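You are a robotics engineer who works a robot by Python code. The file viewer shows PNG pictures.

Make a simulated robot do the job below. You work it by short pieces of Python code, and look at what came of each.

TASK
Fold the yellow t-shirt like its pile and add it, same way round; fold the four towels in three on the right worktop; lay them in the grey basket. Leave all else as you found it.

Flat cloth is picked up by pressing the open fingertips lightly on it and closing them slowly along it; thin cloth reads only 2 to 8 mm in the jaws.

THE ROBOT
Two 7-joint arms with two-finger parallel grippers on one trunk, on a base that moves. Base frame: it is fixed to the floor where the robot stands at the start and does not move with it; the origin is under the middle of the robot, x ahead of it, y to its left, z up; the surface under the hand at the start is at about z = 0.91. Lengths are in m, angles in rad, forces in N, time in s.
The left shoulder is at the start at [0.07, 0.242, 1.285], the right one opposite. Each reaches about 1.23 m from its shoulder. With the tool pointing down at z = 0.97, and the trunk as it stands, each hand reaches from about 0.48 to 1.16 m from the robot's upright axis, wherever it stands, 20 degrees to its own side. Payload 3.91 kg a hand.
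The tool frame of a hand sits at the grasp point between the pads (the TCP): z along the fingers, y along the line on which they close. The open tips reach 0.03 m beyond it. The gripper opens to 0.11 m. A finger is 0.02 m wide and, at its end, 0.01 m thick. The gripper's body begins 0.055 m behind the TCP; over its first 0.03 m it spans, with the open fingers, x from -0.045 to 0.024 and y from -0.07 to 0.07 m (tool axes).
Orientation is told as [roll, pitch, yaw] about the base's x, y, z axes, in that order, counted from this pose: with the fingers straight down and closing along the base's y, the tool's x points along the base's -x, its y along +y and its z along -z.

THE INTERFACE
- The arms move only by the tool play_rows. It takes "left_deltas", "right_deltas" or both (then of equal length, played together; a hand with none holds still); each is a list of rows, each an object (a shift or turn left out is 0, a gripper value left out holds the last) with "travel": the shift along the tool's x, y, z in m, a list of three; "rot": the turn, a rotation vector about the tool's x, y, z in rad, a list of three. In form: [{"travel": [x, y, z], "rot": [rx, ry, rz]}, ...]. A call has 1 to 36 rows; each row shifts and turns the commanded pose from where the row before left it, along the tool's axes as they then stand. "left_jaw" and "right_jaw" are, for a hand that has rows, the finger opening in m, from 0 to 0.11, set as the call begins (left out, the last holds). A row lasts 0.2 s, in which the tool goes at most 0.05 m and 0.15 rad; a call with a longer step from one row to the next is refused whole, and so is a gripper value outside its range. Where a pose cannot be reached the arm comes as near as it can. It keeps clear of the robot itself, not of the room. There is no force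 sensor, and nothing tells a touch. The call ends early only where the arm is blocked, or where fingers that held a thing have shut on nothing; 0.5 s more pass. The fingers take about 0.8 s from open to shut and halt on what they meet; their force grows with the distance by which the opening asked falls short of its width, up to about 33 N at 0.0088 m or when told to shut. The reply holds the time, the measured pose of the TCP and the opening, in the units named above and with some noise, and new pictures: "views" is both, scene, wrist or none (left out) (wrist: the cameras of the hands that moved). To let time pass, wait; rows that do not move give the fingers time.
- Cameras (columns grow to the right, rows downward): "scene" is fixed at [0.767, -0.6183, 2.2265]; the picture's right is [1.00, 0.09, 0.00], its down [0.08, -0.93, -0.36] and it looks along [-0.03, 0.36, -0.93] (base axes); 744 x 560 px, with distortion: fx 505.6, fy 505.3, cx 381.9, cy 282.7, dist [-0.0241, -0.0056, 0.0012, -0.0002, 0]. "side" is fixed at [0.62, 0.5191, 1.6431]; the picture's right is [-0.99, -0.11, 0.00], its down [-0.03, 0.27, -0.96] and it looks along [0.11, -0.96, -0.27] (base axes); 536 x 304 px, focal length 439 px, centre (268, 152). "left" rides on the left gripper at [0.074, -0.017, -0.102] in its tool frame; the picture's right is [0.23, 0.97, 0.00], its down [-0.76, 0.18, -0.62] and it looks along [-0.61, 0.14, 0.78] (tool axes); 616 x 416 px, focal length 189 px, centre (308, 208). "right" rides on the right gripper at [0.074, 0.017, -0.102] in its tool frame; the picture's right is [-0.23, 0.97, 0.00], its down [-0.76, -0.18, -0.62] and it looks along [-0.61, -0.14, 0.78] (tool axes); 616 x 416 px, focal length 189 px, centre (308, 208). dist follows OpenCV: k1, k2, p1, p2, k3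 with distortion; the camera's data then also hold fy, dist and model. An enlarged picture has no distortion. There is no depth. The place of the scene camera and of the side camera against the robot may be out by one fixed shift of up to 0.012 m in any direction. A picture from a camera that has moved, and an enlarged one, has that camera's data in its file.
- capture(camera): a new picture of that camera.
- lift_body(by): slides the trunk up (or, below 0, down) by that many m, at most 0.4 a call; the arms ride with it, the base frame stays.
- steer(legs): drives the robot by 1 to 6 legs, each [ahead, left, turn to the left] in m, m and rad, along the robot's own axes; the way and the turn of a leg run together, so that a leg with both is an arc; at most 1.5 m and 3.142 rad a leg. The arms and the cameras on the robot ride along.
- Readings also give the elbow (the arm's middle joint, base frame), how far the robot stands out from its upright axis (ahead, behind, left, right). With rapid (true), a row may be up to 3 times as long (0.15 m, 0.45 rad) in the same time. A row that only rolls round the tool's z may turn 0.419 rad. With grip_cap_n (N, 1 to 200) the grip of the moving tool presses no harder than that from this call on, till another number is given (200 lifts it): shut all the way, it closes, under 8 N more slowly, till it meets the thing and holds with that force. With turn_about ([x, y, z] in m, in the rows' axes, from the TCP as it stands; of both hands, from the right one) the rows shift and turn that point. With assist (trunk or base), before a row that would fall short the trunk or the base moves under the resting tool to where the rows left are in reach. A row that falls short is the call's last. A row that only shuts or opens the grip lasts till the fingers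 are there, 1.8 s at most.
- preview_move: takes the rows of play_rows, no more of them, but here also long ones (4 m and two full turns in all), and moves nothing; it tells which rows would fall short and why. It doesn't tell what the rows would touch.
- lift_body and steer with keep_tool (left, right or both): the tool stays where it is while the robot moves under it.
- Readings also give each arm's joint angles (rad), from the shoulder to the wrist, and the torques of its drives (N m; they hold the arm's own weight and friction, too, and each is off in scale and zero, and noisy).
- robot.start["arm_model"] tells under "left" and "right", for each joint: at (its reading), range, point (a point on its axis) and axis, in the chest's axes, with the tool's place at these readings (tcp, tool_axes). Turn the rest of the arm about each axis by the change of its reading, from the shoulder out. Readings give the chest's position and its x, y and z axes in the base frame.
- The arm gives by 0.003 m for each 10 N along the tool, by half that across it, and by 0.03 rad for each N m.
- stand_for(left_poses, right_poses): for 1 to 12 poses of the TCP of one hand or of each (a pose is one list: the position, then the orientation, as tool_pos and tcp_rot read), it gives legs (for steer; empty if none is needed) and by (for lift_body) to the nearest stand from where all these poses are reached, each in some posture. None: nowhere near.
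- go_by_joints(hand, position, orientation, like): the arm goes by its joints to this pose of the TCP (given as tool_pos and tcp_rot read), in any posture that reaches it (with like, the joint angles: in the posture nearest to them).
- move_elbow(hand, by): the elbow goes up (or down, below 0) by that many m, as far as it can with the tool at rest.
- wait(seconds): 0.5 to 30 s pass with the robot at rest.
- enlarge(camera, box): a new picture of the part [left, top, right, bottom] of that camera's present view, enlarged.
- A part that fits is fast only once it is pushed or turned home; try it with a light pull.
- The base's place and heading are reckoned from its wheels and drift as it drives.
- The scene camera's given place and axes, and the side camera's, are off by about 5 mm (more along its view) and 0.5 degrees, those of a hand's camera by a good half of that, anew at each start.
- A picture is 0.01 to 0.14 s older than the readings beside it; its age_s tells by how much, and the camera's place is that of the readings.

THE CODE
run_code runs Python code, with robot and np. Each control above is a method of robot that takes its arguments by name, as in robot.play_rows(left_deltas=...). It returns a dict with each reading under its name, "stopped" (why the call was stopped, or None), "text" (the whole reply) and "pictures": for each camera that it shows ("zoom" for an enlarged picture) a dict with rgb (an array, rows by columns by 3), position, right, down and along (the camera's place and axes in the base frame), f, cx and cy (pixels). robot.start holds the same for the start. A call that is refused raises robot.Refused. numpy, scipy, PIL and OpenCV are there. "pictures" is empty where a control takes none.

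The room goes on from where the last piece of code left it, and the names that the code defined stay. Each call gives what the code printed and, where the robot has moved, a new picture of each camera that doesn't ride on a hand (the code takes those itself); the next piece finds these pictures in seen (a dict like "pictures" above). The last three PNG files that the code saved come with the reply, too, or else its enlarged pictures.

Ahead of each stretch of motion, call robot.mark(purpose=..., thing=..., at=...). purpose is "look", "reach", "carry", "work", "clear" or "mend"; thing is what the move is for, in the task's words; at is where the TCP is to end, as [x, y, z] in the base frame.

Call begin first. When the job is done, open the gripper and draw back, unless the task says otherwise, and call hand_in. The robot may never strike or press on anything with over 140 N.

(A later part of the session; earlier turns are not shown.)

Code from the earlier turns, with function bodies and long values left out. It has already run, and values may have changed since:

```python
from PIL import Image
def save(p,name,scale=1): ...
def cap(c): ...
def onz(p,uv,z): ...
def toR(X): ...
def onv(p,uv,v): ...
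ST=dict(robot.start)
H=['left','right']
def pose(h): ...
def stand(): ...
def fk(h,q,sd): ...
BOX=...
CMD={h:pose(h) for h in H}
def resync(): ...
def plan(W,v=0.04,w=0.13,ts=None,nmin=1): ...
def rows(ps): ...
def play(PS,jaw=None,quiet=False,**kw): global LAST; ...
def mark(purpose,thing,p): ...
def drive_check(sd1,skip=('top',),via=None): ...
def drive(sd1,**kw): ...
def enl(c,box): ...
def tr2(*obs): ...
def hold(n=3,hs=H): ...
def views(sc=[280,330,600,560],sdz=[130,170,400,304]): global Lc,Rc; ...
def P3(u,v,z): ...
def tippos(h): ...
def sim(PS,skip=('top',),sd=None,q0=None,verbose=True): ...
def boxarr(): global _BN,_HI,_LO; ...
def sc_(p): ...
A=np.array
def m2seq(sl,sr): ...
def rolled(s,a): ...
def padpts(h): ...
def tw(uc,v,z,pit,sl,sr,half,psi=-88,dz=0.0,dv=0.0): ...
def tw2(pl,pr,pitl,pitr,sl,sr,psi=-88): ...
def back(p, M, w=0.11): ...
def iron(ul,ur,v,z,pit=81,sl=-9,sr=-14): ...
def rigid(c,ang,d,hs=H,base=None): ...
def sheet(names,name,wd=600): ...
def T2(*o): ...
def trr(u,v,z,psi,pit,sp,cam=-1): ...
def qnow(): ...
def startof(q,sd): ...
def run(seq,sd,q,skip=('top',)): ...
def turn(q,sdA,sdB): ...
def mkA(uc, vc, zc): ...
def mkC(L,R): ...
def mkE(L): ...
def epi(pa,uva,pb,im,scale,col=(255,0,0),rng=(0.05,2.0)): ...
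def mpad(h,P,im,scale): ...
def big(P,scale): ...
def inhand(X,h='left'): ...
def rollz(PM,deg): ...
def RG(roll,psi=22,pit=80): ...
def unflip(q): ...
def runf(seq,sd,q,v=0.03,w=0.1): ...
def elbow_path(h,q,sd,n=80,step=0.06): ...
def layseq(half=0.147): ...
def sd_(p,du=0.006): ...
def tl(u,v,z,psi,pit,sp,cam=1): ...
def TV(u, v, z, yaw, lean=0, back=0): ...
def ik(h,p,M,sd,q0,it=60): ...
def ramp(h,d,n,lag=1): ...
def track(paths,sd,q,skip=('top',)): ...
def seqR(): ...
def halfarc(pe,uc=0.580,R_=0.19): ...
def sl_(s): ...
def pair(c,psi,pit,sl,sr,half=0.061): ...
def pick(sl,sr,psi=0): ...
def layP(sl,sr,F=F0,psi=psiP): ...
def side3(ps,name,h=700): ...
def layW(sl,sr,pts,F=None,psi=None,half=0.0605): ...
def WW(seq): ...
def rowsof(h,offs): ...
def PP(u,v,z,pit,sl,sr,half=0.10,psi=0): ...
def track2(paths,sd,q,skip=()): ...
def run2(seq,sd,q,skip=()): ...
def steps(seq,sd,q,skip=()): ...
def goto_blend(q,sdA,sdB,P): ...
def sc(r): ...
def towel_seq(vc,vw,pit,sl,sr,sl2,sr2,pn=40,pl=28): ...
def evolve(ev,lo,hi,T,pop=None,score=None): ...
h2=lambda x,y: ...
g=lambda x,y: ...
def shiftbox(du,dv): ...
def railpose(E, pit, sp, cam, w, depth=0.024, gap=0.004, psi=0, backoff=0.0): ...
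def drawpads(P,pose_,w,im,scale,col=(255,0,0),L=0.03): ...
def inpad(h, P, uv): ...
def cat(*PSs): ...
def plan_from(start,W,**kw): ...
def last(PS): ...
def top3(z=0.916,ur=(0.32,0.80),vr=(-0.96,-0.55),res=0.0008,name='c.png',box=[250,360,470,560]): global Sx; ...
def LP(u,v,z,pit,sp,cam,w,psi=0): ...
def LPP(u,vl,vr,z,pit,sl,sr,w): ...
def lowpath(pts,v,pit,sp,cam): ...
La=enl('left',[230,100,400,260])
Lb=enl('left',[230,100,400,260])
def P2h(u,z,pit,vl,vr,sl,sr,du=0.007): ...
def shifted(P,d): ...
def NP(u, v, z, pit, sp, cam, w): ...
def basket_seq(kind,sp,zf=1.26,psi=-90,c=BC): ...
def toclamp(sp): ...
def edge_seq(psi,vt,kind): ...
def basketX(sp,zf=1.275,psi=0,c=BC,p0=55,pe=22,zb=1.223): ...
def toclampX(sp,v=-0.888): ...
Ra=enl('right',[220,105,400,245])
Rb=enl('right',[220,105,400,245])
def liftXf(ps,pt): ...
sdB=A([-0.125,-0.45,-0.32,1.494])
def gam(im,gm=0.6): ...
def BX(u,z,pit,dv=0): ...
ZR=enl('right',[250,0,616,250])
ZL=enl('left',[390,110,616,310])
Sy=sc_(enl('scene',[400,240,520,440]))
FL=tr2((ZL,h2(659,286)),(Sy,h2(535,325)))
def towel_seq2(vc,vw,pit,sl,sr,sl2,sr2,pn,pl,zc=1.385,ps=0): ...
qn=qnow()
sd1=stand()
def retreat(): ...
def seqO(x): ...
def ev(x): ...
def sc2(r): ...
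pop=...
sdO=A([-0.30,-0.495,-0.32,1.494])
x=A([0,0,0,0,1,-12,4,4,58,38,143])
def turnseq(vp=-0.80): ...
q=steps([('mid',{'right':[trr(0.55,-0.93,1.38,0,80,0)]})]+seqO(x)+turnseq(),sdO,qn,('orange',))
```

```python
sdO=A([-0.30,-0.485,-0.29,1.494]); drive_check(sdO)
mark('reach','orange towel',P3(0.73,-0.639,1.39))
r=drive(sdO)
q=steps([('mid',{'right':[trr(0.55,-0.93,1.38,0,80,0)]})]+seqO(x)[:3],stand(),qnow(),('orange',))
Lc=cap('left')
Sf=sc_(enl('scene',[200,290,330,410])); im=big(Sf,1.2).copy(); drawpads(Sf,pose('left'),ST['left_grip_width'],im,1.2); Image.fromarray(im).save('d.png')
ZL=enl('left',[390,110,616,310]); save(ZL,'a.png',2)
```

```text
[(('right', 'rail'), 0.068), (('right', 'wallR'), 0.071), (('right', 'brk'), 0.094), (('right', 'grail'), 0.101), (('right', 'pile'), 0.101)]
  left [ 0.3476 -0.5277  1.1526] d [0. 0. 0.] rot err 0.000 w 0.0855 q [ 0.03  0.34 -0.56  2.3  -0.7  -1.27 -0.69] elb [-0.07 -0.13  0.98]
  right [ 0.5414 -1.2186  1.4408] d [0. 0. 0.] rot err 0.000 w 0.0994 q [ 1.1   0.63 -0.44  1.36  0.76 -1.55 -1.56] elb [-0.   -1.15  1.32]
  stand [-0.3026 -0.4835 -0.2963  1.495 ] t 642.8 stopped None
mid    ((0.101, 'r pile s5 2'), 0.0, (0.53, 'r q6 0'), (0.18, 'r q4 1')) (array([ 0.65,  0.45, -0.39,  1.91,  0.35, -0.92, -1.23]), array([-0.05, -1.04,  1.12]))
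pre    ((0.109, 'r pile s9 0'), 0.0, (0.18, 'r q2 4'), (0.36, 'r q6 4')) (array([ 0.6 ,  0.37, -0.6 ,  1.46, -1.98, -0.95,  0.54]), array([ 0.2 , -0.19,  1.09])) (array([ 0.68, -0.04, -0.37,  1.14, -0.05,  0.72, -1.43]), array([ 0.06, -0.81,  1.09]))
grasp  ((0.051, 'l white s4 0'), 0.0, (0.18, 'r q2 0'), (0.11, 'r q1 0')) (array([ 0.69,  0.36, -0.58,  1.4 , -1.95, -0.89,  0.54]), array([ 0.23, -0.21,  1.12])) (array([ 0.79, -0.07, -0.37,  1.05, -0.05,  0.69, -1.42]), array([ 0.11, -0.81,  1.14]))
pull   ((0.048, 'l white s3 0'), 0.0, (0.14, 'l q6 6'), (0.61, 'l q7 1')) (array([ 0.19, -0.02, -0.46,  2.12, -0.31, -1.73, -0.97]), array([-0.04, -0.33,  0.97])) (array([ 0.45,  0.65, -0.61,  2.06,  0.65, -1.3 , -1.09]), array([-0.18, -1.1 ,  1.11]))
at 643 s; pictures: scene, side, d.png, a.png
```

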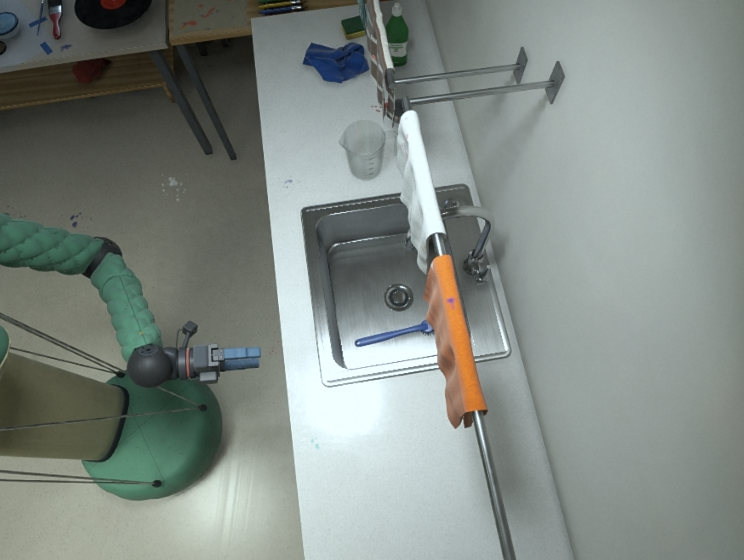

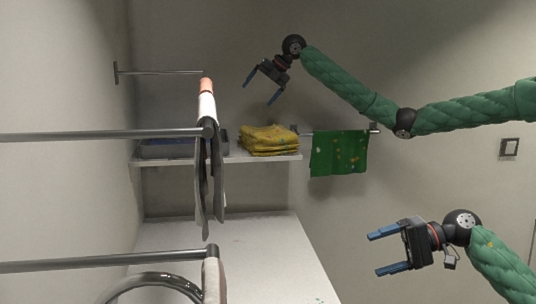

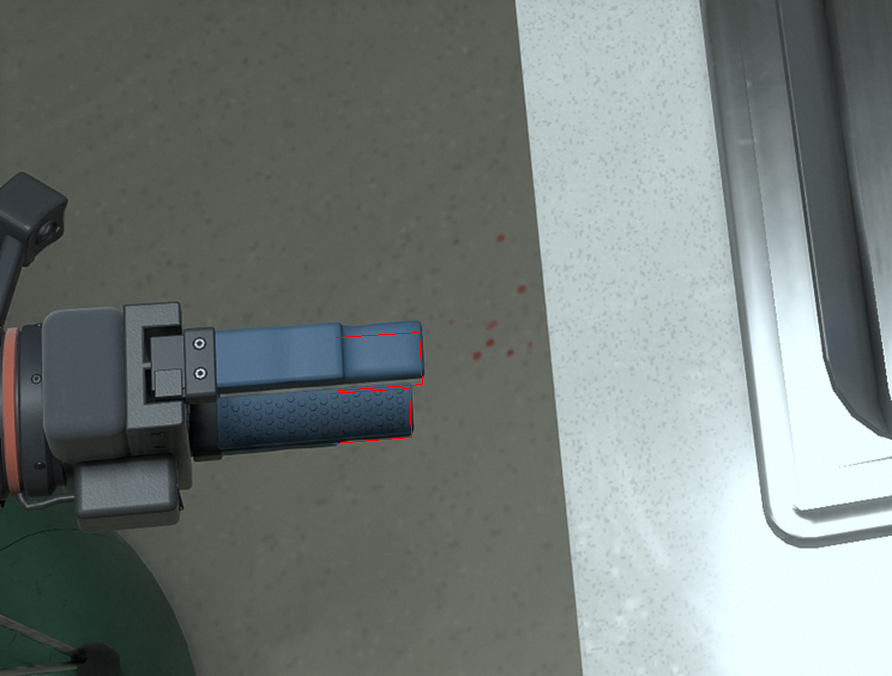

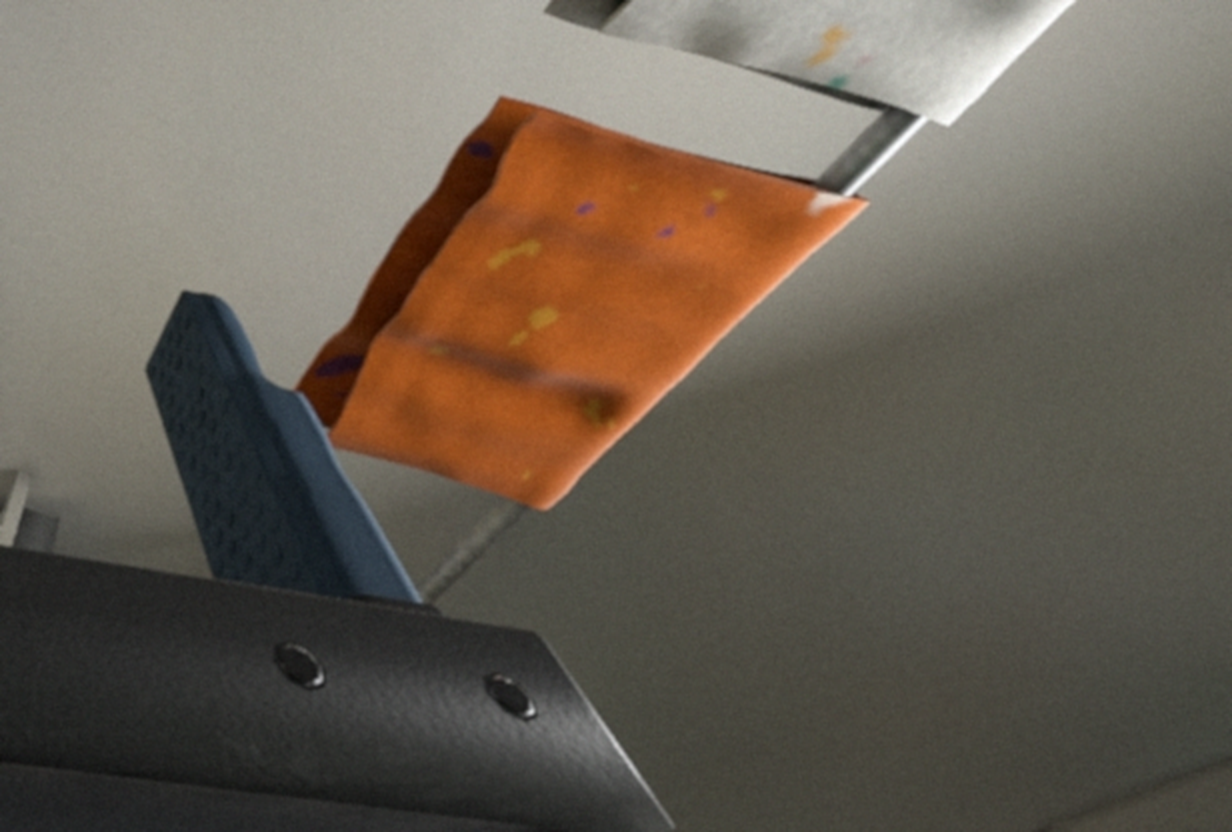

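```python
print('FL',T2((ZL,h2(537,117)),(Sy,h2(535,325))),'FR',T2((ZL,h2(332,444)),(Sy,h2(717,1063))))
ZLo=ZL
EL=P3(0.730,-0.541,1.365); ER=P3(0.726,-0.737,1.365); pitR,slR,srR=143,2,-10
pre={'left':railpose(EL,pitR,slR,1,0.042,backoff=0.07),'right':railpose(ER,pitR,srR,-1,0.042,backoff=0.07)}
W={'left':[tl(0.43,-0.53,1.185,-1,82,0),tl(0.55,-0.535,1.25,0,104,1),pre['left']],'right':[trr(0.545,-1.06,1.42,0,62,2),trr(0.58,-0.87,1.35,0,98,-5),pre['right']]}
PS=plan(W,v=0.045,w=0.12); sim(PS)
t=robot.preview_move(**{h+'_deltas':rows(PS[h]) for h in H})['text']; print(t)
if 'every row' in t: play(PS,jaw=0.042)
def lookrail(gr,w=0.042):
    global ZL,ZR
    ZL=enl('left',[230,80,400,240]); ZR=enl('right',[230,80,400,240])
    for h,P,n in (('left',ZL,'a.png'),('right',ZR,'b.png')):
        im=big(P,2).copy(); d=pose(h)[0]-CMD[h][0]; drawpads(P,shifted(gr[h],d),w,im,2); drawpads(P,pose(h),w,im,2,(0,255,0)); Image.fromarray(im).save(n)
gr={'left':railpose(EL,pitR,slR,1,0.042,depth=0.025),'right':railpose(ER,pitR,srR,-1,0.042,depth=0.025)}
lookrail(gr)
```

```text
FL (array([ 0.722, -0.526,  1.365]), array([0.003, 0.003])) FR (array([ 0.728, -0.757,  1.381]), array([0.0015, 0.0015]))
 sim left n 19 err 0.000 [ 0.62  0.4  -0.63  1.46 -1.95 -0.96  0.54] elb [ 0.2  -0.18  1.1 ] (0.22, 'q4', 0) [('orange', (0.102, 19)), ('white', (0.108, 19)), ('tap', (0.117, 19))]
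 sim right n 19 err 0.000 [ 0.68 -0.02 -0.4   1.15  0.05  0.71 -1.5 ] elb [ 0.06 -0.82  1.1 ] (0.2, 'q2', 18) [('wallR', (0.062, 0)), ('pile', (0.09, 9)), ('grail', (0.102, 2))]
 arms 0.118
every row is in reach
  left [ 0.6655 -0.5411  1.3192] d [-5.2 -2.8  4.6] rot err 0.006 w 0.0435 q [ 0.62  0.41 -0.64  1.48 -1.94 -0.96  0.52] elb [ 0.19 -0.18  1.1 ]
  right [ 0.662  -0.7518  1.3179] d [-5.3 -1.6  2.4] rot err 0.004 w 0.0433 q [ 0.67 -0.01 -0.41  1.18  0.07  0.69 -1.52] elb [ 0.05 -0.82  1.09]
  stand [-0.3022 -0.4835 -0.2963  1.4955] t 647.9 stopped None
at 648 s; pictures: scene, side, a.png, b.png
```

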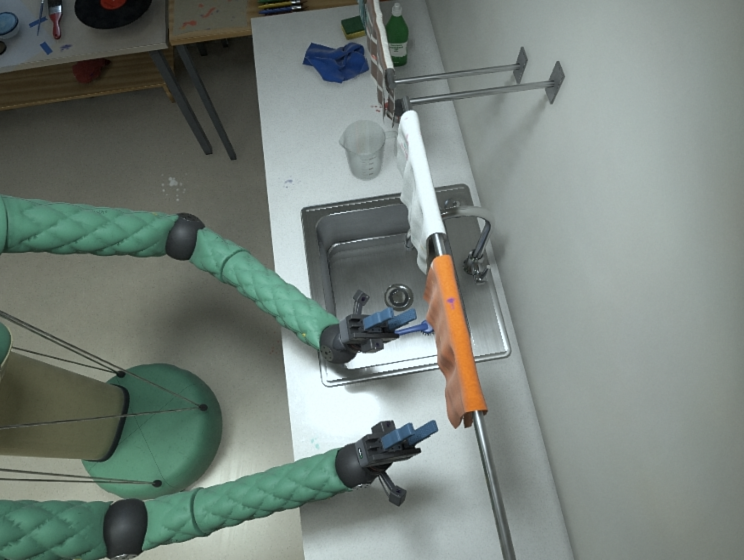

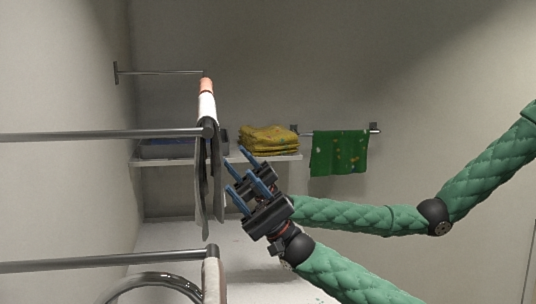

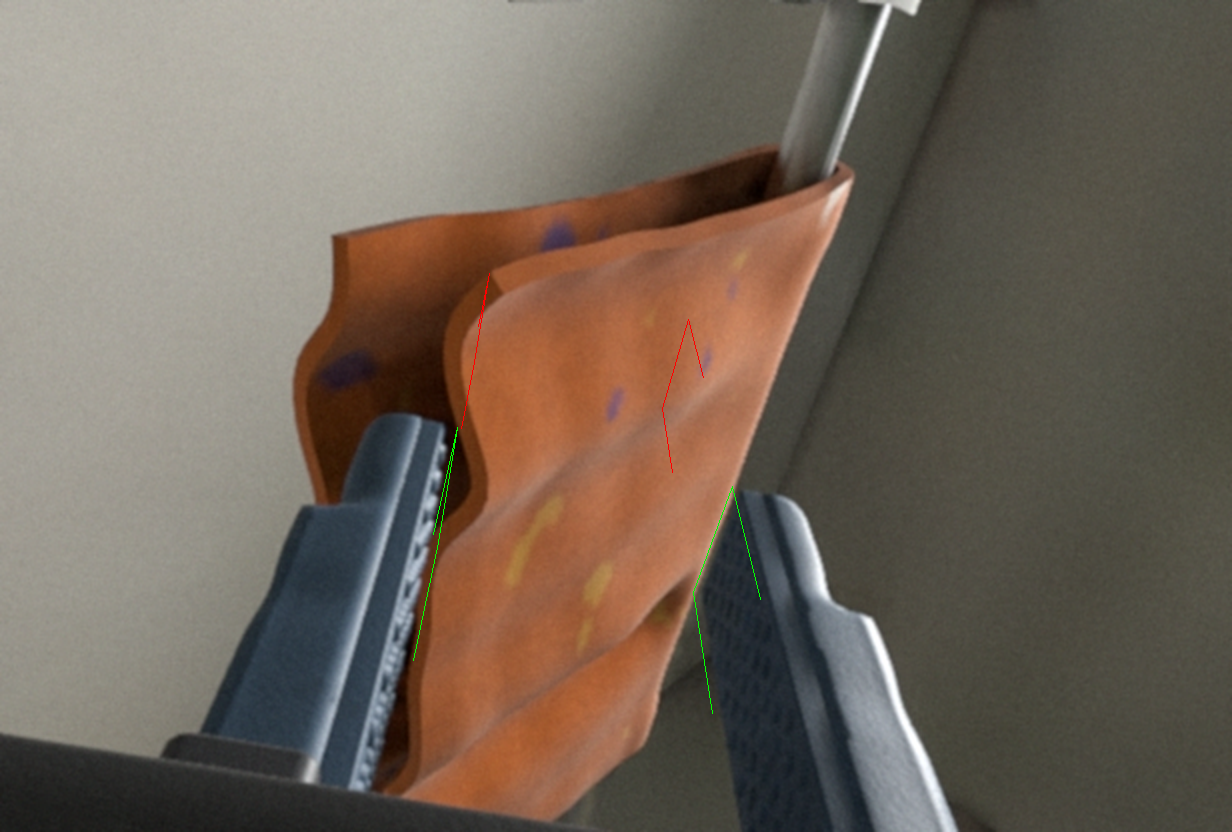

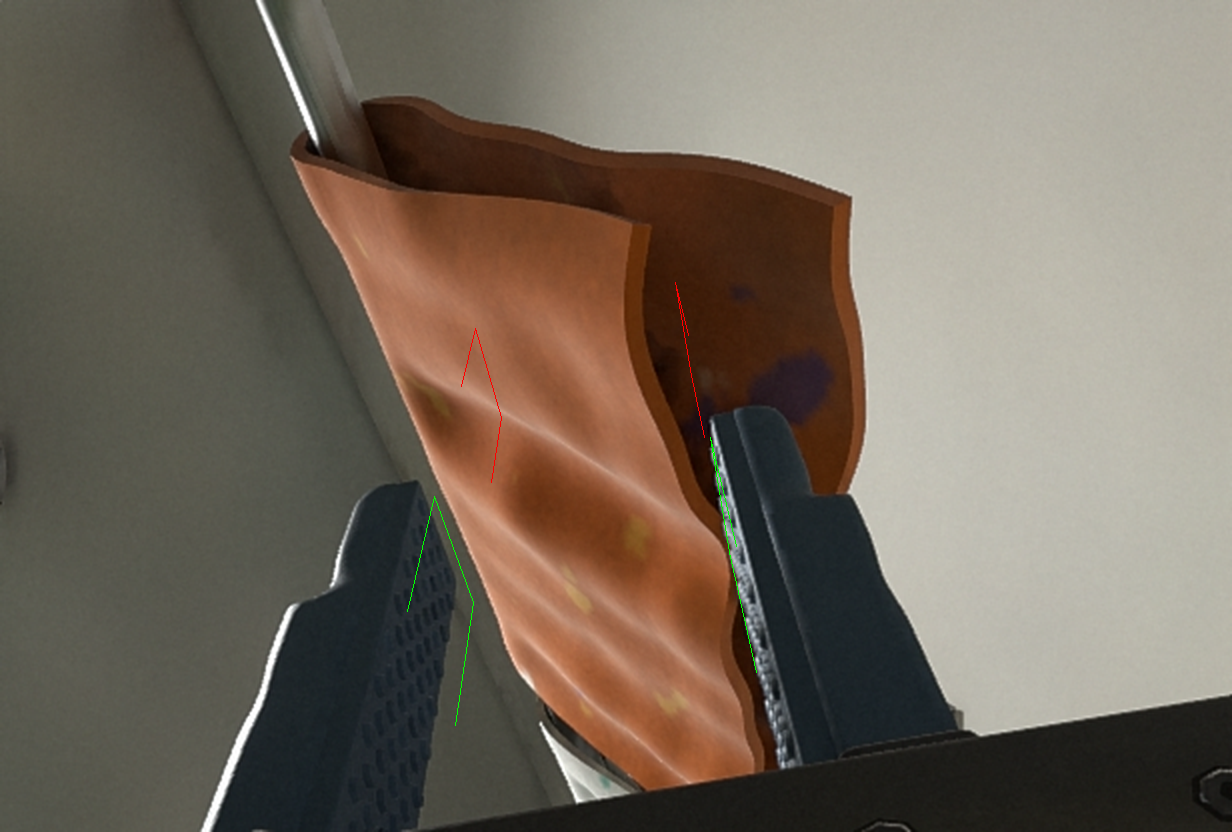

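```python
resync()
print('FL',T2((ZL,h2(503,294)),(Sy,h2(535,325))),T2((ZL,h2(503,294)),(ZLo,h2(537,117))),'BL',T2((ZL,h2(349,236)),(ZLo,h2(502,100))))
FR=tr2((ZR,h2(632,224)),(Sy,h2(717,1063))); print('FR',FR,'BR',T2((ZR,h2(834,205)),(Sy,h2(771,1058))))
print('edge L',[toR(onz(ZL,h2(*p),1.365)).round(3) for p in ((455,330),(452,370),(462,420))])
print('edge R',[toR(onz(ZR,h2(*p),FR[0][2])).round(3) for p in ((633,300),(645,360),(670,420))])
```

```text
FL (array([ 0.722, -0.525,  1.365]), array([0.0021, 0.0021])) (array([ 0.722, -0.528,  1.365]), array([0.0009, 0.0009])) BL (array([ 0.753, -0.529,  1.357]), array([0.0018, 0.0018]))
FR (array([ 0.7296, -0.7582,  1.385 ]), [0.0026, 0.0026]) BR (array([ 0.75 , -0.758,  1.355]), array([0.0029, 0.0029]))
edge L [array([ 0.731, -0.537,  1.365]), array([ 0.731, -0.545,  1.365]), array([ 0.726, -0.553,  1.365])]
edge R [array([ 0.728, -0.747,  1.385]), array([ 0.728, -0.733,  1.385]), array([ 0.731, -0.716,  1.385])]
at 648 s; pictures: none, as the robot has not moved
```

```python
EL=P3(0.732,-0.545,1.365); ER=P3(0.729,-0.739,1.383)
gr={'left':railpose(EL,pitR,slR,1,0.042,depth=0.025,gap=0.005),'right':railpose(ER,pitR,srR,-1,0.042,depth=0.025,gap=0.005)}
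g1={'left':railpose(EL,pitR,slR,1,0.042,depth=0.025,gap=0.005,backoff=0.04),'right':railpose(ER,pitR,srR,-1,0.042,depth=0.025,gap=0.005,backoff=0.045)}
def railgrip(g1,gr):
    global La,Ra,Lb,Rb
    PS=plan(WW([g1,gr]),v=0.02,w=0.1); play(PS,quiet=True)
    La=enl('left',[230,100,400,260]); Ra=enl('right',[230,100,400,260])
    play(hold(1),jaw=0.0,grip_cap_n=25)
    Lb=enl('left',[230,100,400,260]); Rb=enl('right',[230,100,400,260])
    Image.fromarray(np.vstack([np.hstack([big(La,1.25),big(Ra,1.25)]),np.hstack([big(Lb,1.25),big(Rb,1.25)])])).save('a.png')
railgrip(g1,gr)
for h in H: print(h,tippos(h))
```

```text
left [ 0.715  -0.5435  1.3703] d [-1.2  1.3 -0.3] rot err 0.002 w 0.0032 q [ 0.72  0.39 -0.62  1.41 -1.9  -0.9   0.53] elb [ 0.23 -0.2   1.13]
  right [ 0.7118 -0.7388  1.3901] d [-1.4  1.   1.4] rot err 0.006 w 0.0032 q [ 0.8  -0.06 -0.4   1.1   0.06  0.64 -1.49] elb [ 0.1  -0.81  1.14]
  stand [-0.3022 -0.4835 -0.2963  1.4955] t 651.9 stopped None
left [ 0.7343 -0.5459  1.3946]
right [ 0.731  -0.7347  1.4123]
at 652 s; pictures: scene, side, a.png
```

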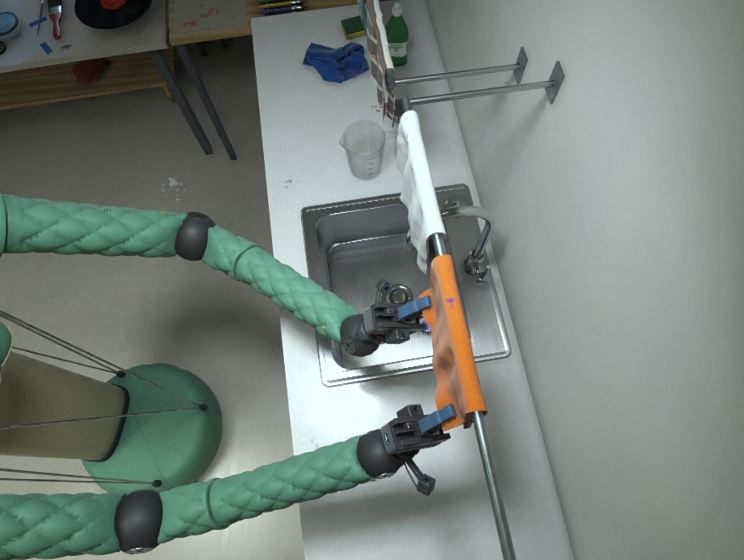

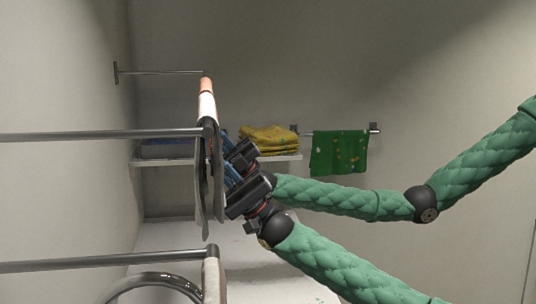

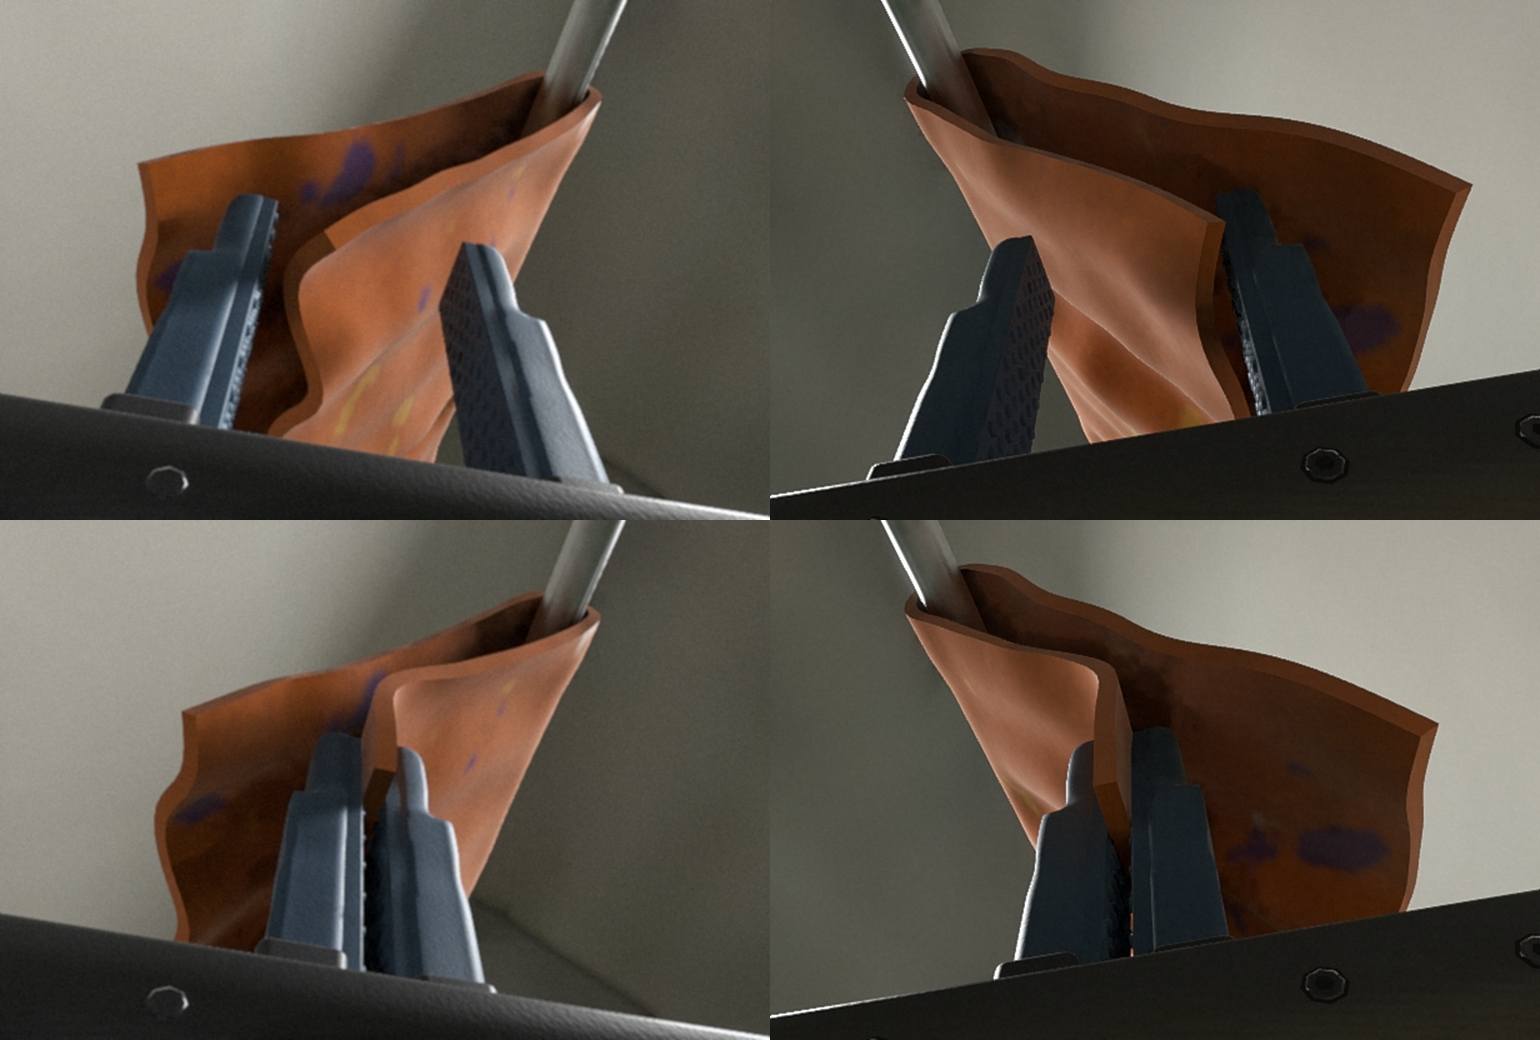

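```python
cl=inpad('left',Lb,g(383,770-520)); cr=inpad('right',Rb,g(1106-770,783-520)); print(cl,cr)
def side_depth(c,sp,sgn):
    # corner in tool axes -> distance of the tips from the side edge, and from the end edge
    a=np.radians(sp*sgn); x,dz=c[0],-c[2]; return x*np.cos(a)-dz*np.sin(a)*(-1), dz*np.cos(a)-x*np.sin(a)
print(side_depth(cl,slR,1),side_depth(cr,srR,-1))
vc=-0.640; vw=-0.746; sl2,sr2=5,-7
seq=[PP(0.665,vc,1.455,115,2,-10,0.0965),PP(0.56,vc,1.485,82,3,-9,0.099),PP(0.46,vc-0.02,1.45,66,4,-8,0.102),PP(0.38,vw+0.04,1.37,60,sl2,sr2,0.103),PP(0.345,vw,1.285,56,sl2,sr2,0.103)]
PS=plan(WW(seq),v=0.035,w=0.11); sim(PS,skip=('top','orange'))
t=robot.preview_move(**{h+'_deltas':rows(PS[h]) for h in H})['text']; print(t)
if 'every row' in t:
    mark('carry','orange towel',P3(0.345,vw,1.285)); play(PS)
```

```text
[ 0.017 -0.    -0.026] [ 0.023  0.    -0.039]
(np.float64(0.017897030973589655), np.float64(0.02539087005855397)) (np.float64(0.029422857248291065), np.float64(0.03441359428113672))
 sim left n 22 err 0.000 [ 0.4   0.05 -0.64  2.33 -0.45 -1.89 -0.94] elb [ 0.07 -0.34  1.01] (0.06, 'q6', 17) [('white', (0.047, 2)), ('tap', (0.084, 0)), ('rail', (0.153, 3))]
 sim right n 22 err 0.000 [ 0.38  0.44 -0.26  2.31  0.54 -1.47 -1.27] elb [-0.16 -1.01  1.05] (0.2, 'q4', 21) [('rail', (0.148, 2)), ('white', (0.22, 1)), ('top*', (0.23, 0))]
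 arms 0.101
every row is in reach
  left [ 0.3172 -0.6423  1.3021] d [-3.  -1.9  0.4] rot err 0.006 w 0.0032 q [ 0.43  0.1  -0.67  2.34 -0.41 -1.91 -0.89] elb [ 0.08 -0.32  1.02]
  right [ 0.3175 -0.8547  1.3028] d [-2.8 -2.1  1.1] rot err 0.006 w 0.0032 q [ 0.38  0.44 -0.26  2.31  0.54 -1.48 -1.27] elb [-0.16 -1.01  1.05]
  stand [-0.3022 -0.4835 -0.2963  1.4959] t 656.8 stopped None
at 657 s; pictures: scene, side
```

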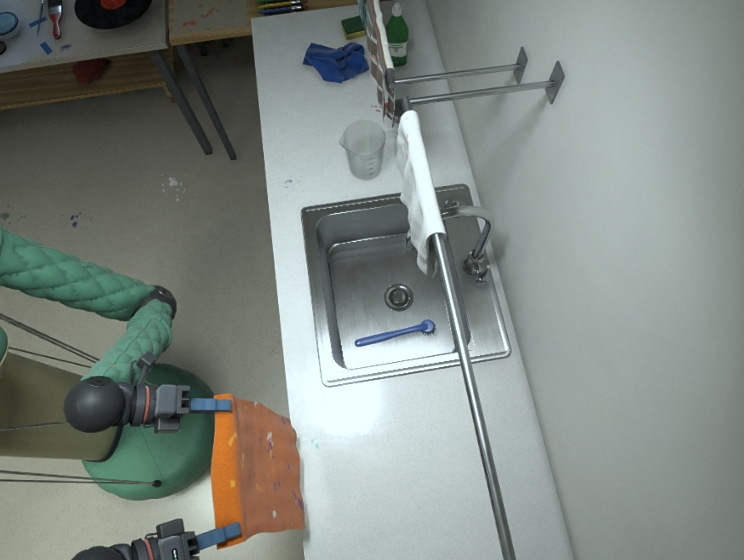

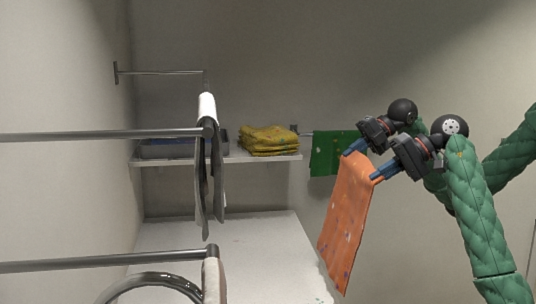

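```python
BOX.pop('orange',None); boxarr(); views([200,330,460,560],[300,120,440,304])
```

```text
at 659 s; pictures: a.png, b.png
```

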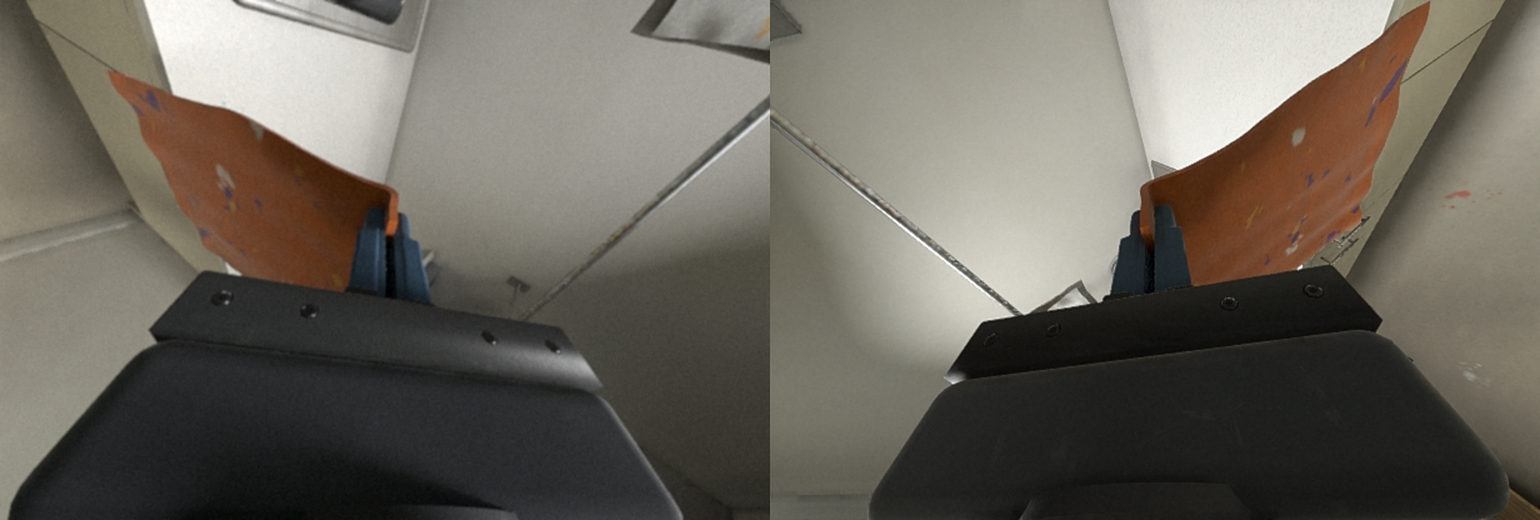

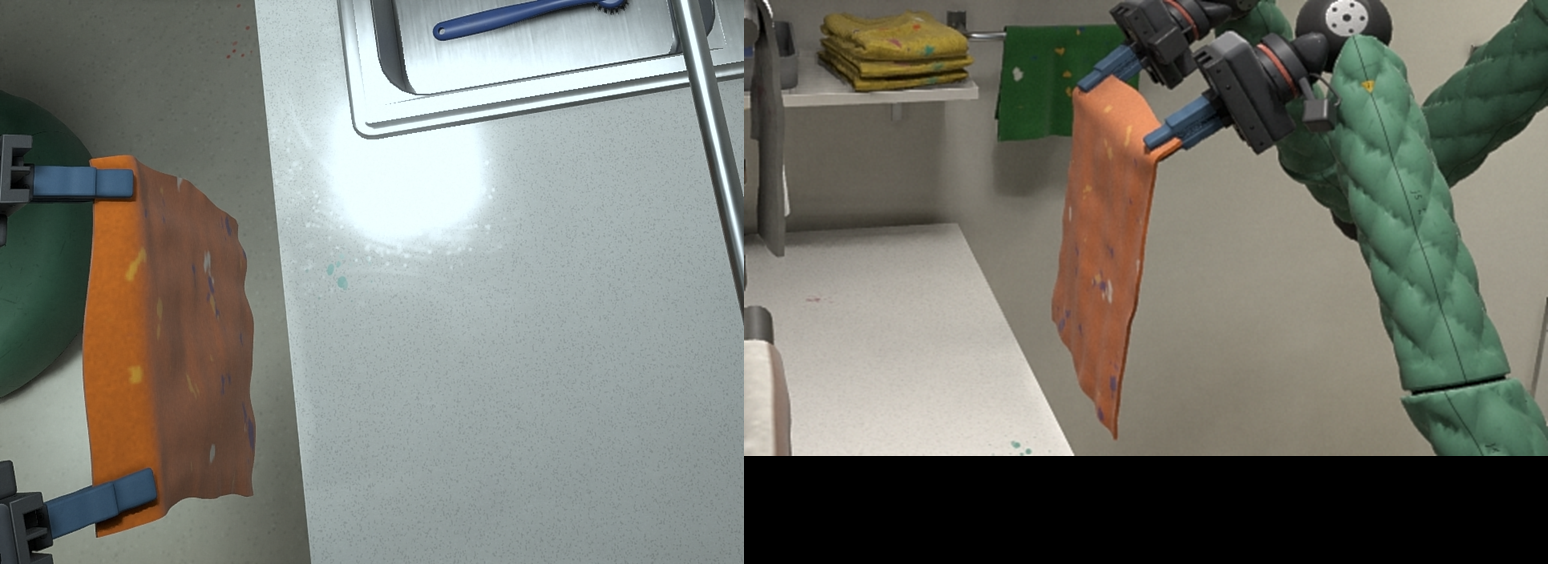

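```python
def PD(u,v,z,pit,sl,sr,half,du=0.0): return {'left':tl(u+du,v+half,z,0,pit,sl),'right':trr(u-du,v-half,z,0,pit,sr)}
hw=0.1025
seq=[PD(0.343,vw,1.20,50,5,-7,hw),PD(0.375,vw,1.10,40,5,-7,hw,0.002),PD(0.45,vw,0.995,26,5,-7,hw,0.004),PD(0.55,vw,0.958,16,5,-7,hw,0.005),PD(0.668,vw,0.95,10,5,-7,hw,0.005)]
PS=plan(WW(seq),v=0.032,w=0.11); sim(PS)
t=robot.preview_move(**{h+'_deltas':rows(PS[h]) for h in H})['text']; print(t)
if 'every row' in t:
    mark('work','orange towel',P3(0.668,vw,0.95)); play(PS)
Lc=cap('left');Rc=cap('right'); top3(name='d.png'); save(sc_(enl('scene',[265,395,385,535])),'b.png',1.2)
```

```text
sim left n 20 err 0.000 [ 0.7   0.04 -0.31  1.1   0.21 -1.57 -1.03] elb [ 0.21 -0.37  1.1 ] (0.1, 'q6', 0) [('top*', (0.109, 17)), ('tap', (0.175, 20)), ('white', (0.189, 20))]
 sim right n 20 err 0.000 [ 0.9   0.06 -0.54  0.79  0.56 -1.42 -1.55] elb [ 0.12 -0.88  1.18] (0.2, 'q4', 0) [('top*', (0.109, 18)), ('shelf', (0.174, 12)), ('pile', (0.182, 12))]
 arms 0.117
every row is in reach
  left [ 0.6666 -0.6411  0.9802] d [-1.2 -0.2  0.8] rot err 0.003 w 0.0032 q [ 0.7   0.06 -0.31  1.14  0.22 -1.58 -1.02] elb [ 0.2  -0.37  1.1 ]
  right [ 0.6575 -0.8515  0.98  ] d [-0.3  0.7  0.7] rot err 0.008 w 0.0032 q [ 0.9   0.06 -0.55  0.83  0.57 -1.44 -1.54] elb [ 0.11 -0.88  1.18]
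  stand [-0.3022 -0.4835 -0.2963  1.4948] t 666.9 stopped None
at 667 s; pictures: scene, side, d.png, b.png
```

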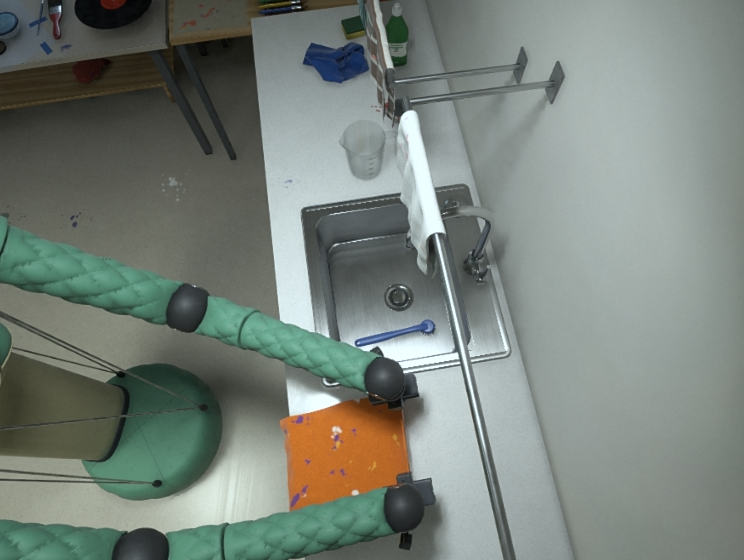

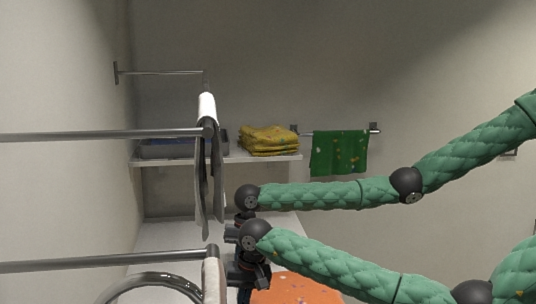

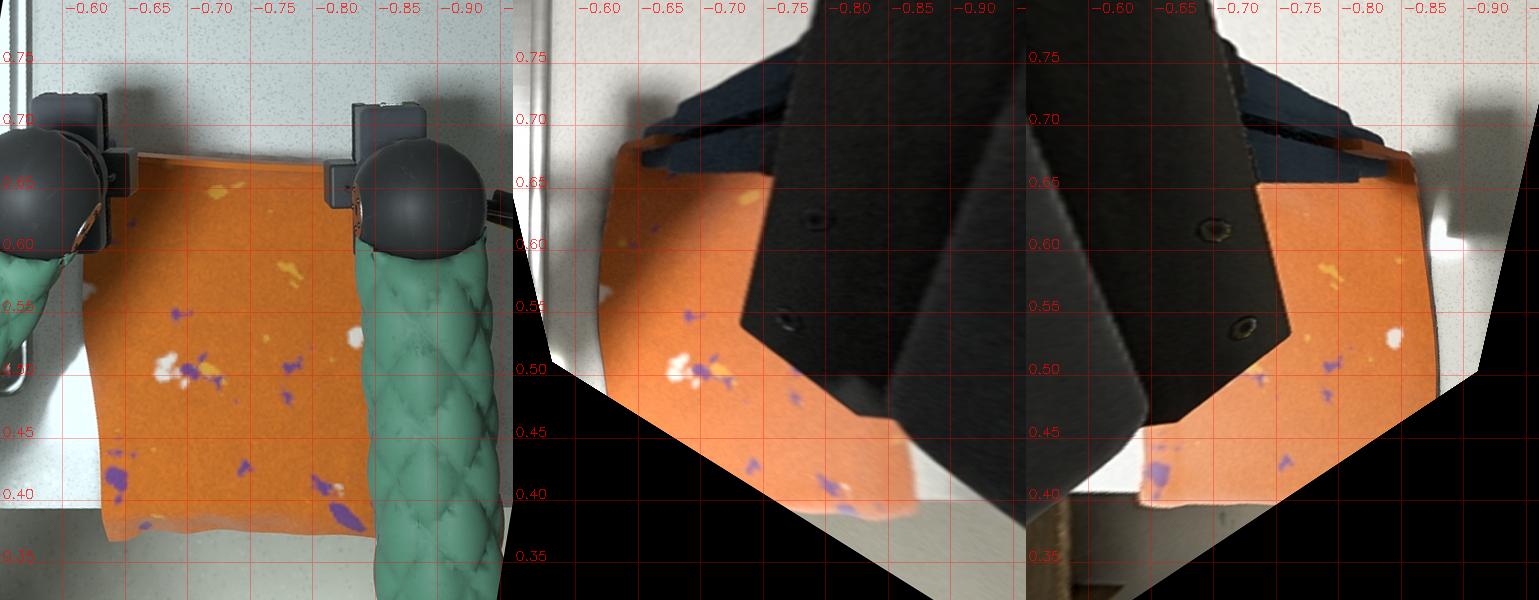

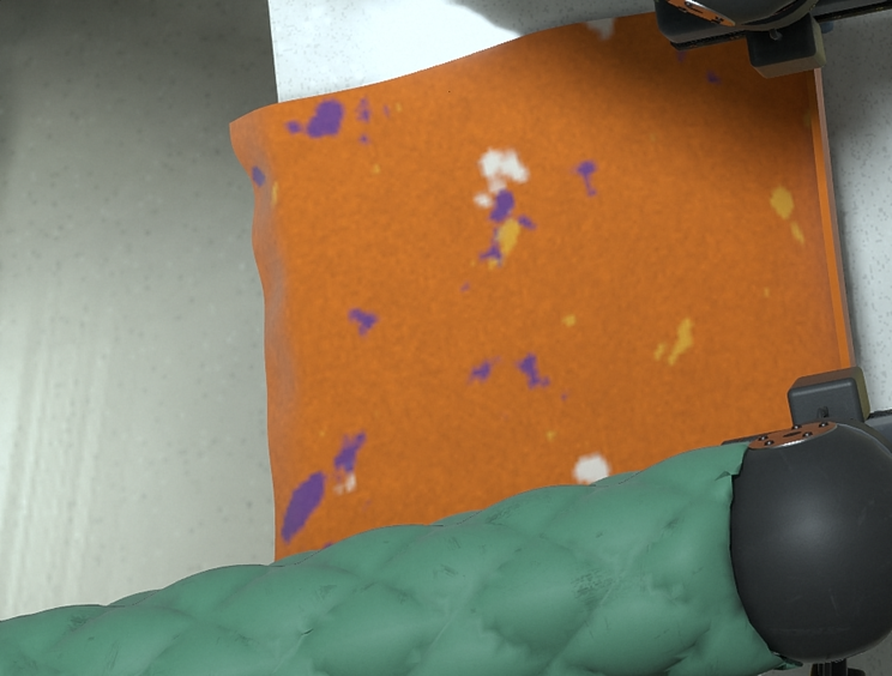

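```python
def foldA(ul,ur_,vw,hw,sl,sr):
    um=(ul+ur_)/2; du=(ul-ur_)/2; t0=[tippos(h)[0] for h in H]; du0=(t0[0]-t0[1])/2; u0=np.mean(t0)
    seq=[PD(u0-0.022,vw,0.974,8,sl,sr,hw,du0*0.7+du*0.3),PD(um+0.08,vw,1.0,6,sl,sr,hw,(du0+du)/2),PD(um+0.046,vw,1.005,6,sl,sr,hw,du),PD(um+0.015,vw,0.98,8,sl,sr,hw,du),PD(um,vw,0.936,10,sl,sr,hw,du)]
    return plan(WW(seq),v=0.02,w=0.1)
PS=foldA(0.533,0.542,vw,hw,5,-7); sim(PS)
mark('work','orange towel',P3(0.537,vw,0.936))
play(PS)
views([250,340,520,560],[200,200,400,304]); top3(z=0.922,name='d.png',ur=(0.32,0.66))
ZLo=enl('left',[20,50,200,190]); ZRo=enl('right',[450,20,616,160])
```

```text
sim left n 13 err 0.000 [ 0.46  0.06 -0.36  1.49  0.18 -1.71 -0.92] elb [ 0.11 -0.33  1.02] (0.18, 'q6', 7) [('top*', (0.097, 13)), ('white', (0.171, 4)), ('tap', (0.175, 0))]
 sim right n 13 err 0.000 [ 0.66  0.21 -0.53  1.27  0.57 -1.57 -1.43] elb [ 0.01 -0.93  1.09] (0.33, 'q6', 7) [('top*', (0.096, 13)), ('shelf', (0.158, 7)), ('pile', (0.16, 7))]
 arms 0.117
  left [ 0.526  -0.6413  0.9661] d [-1.8 -0.4  0.7] rot err 0.004 w 0.0032 q [ 0.45  0.06 -0.34  1.51  0.17 -1.72 -0.94] elb [ 0.1  -0.33  1.02]
  right [ 0.536  -0.8526  0.9665] d [-0.8 -0.4  1.2] rot err 0.007 w 0.0032 q [ 0.65  0.2  -0.53  1.28  0.57 -1.58 -1.44] elb [-0.   -0.93  1.09]
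  stand [-0.3022 -0.4835 -0.2963  1.4947] t 670.0 stopped None
at 670 s; pictures: scene, side, a.png, b.png, d.png
```

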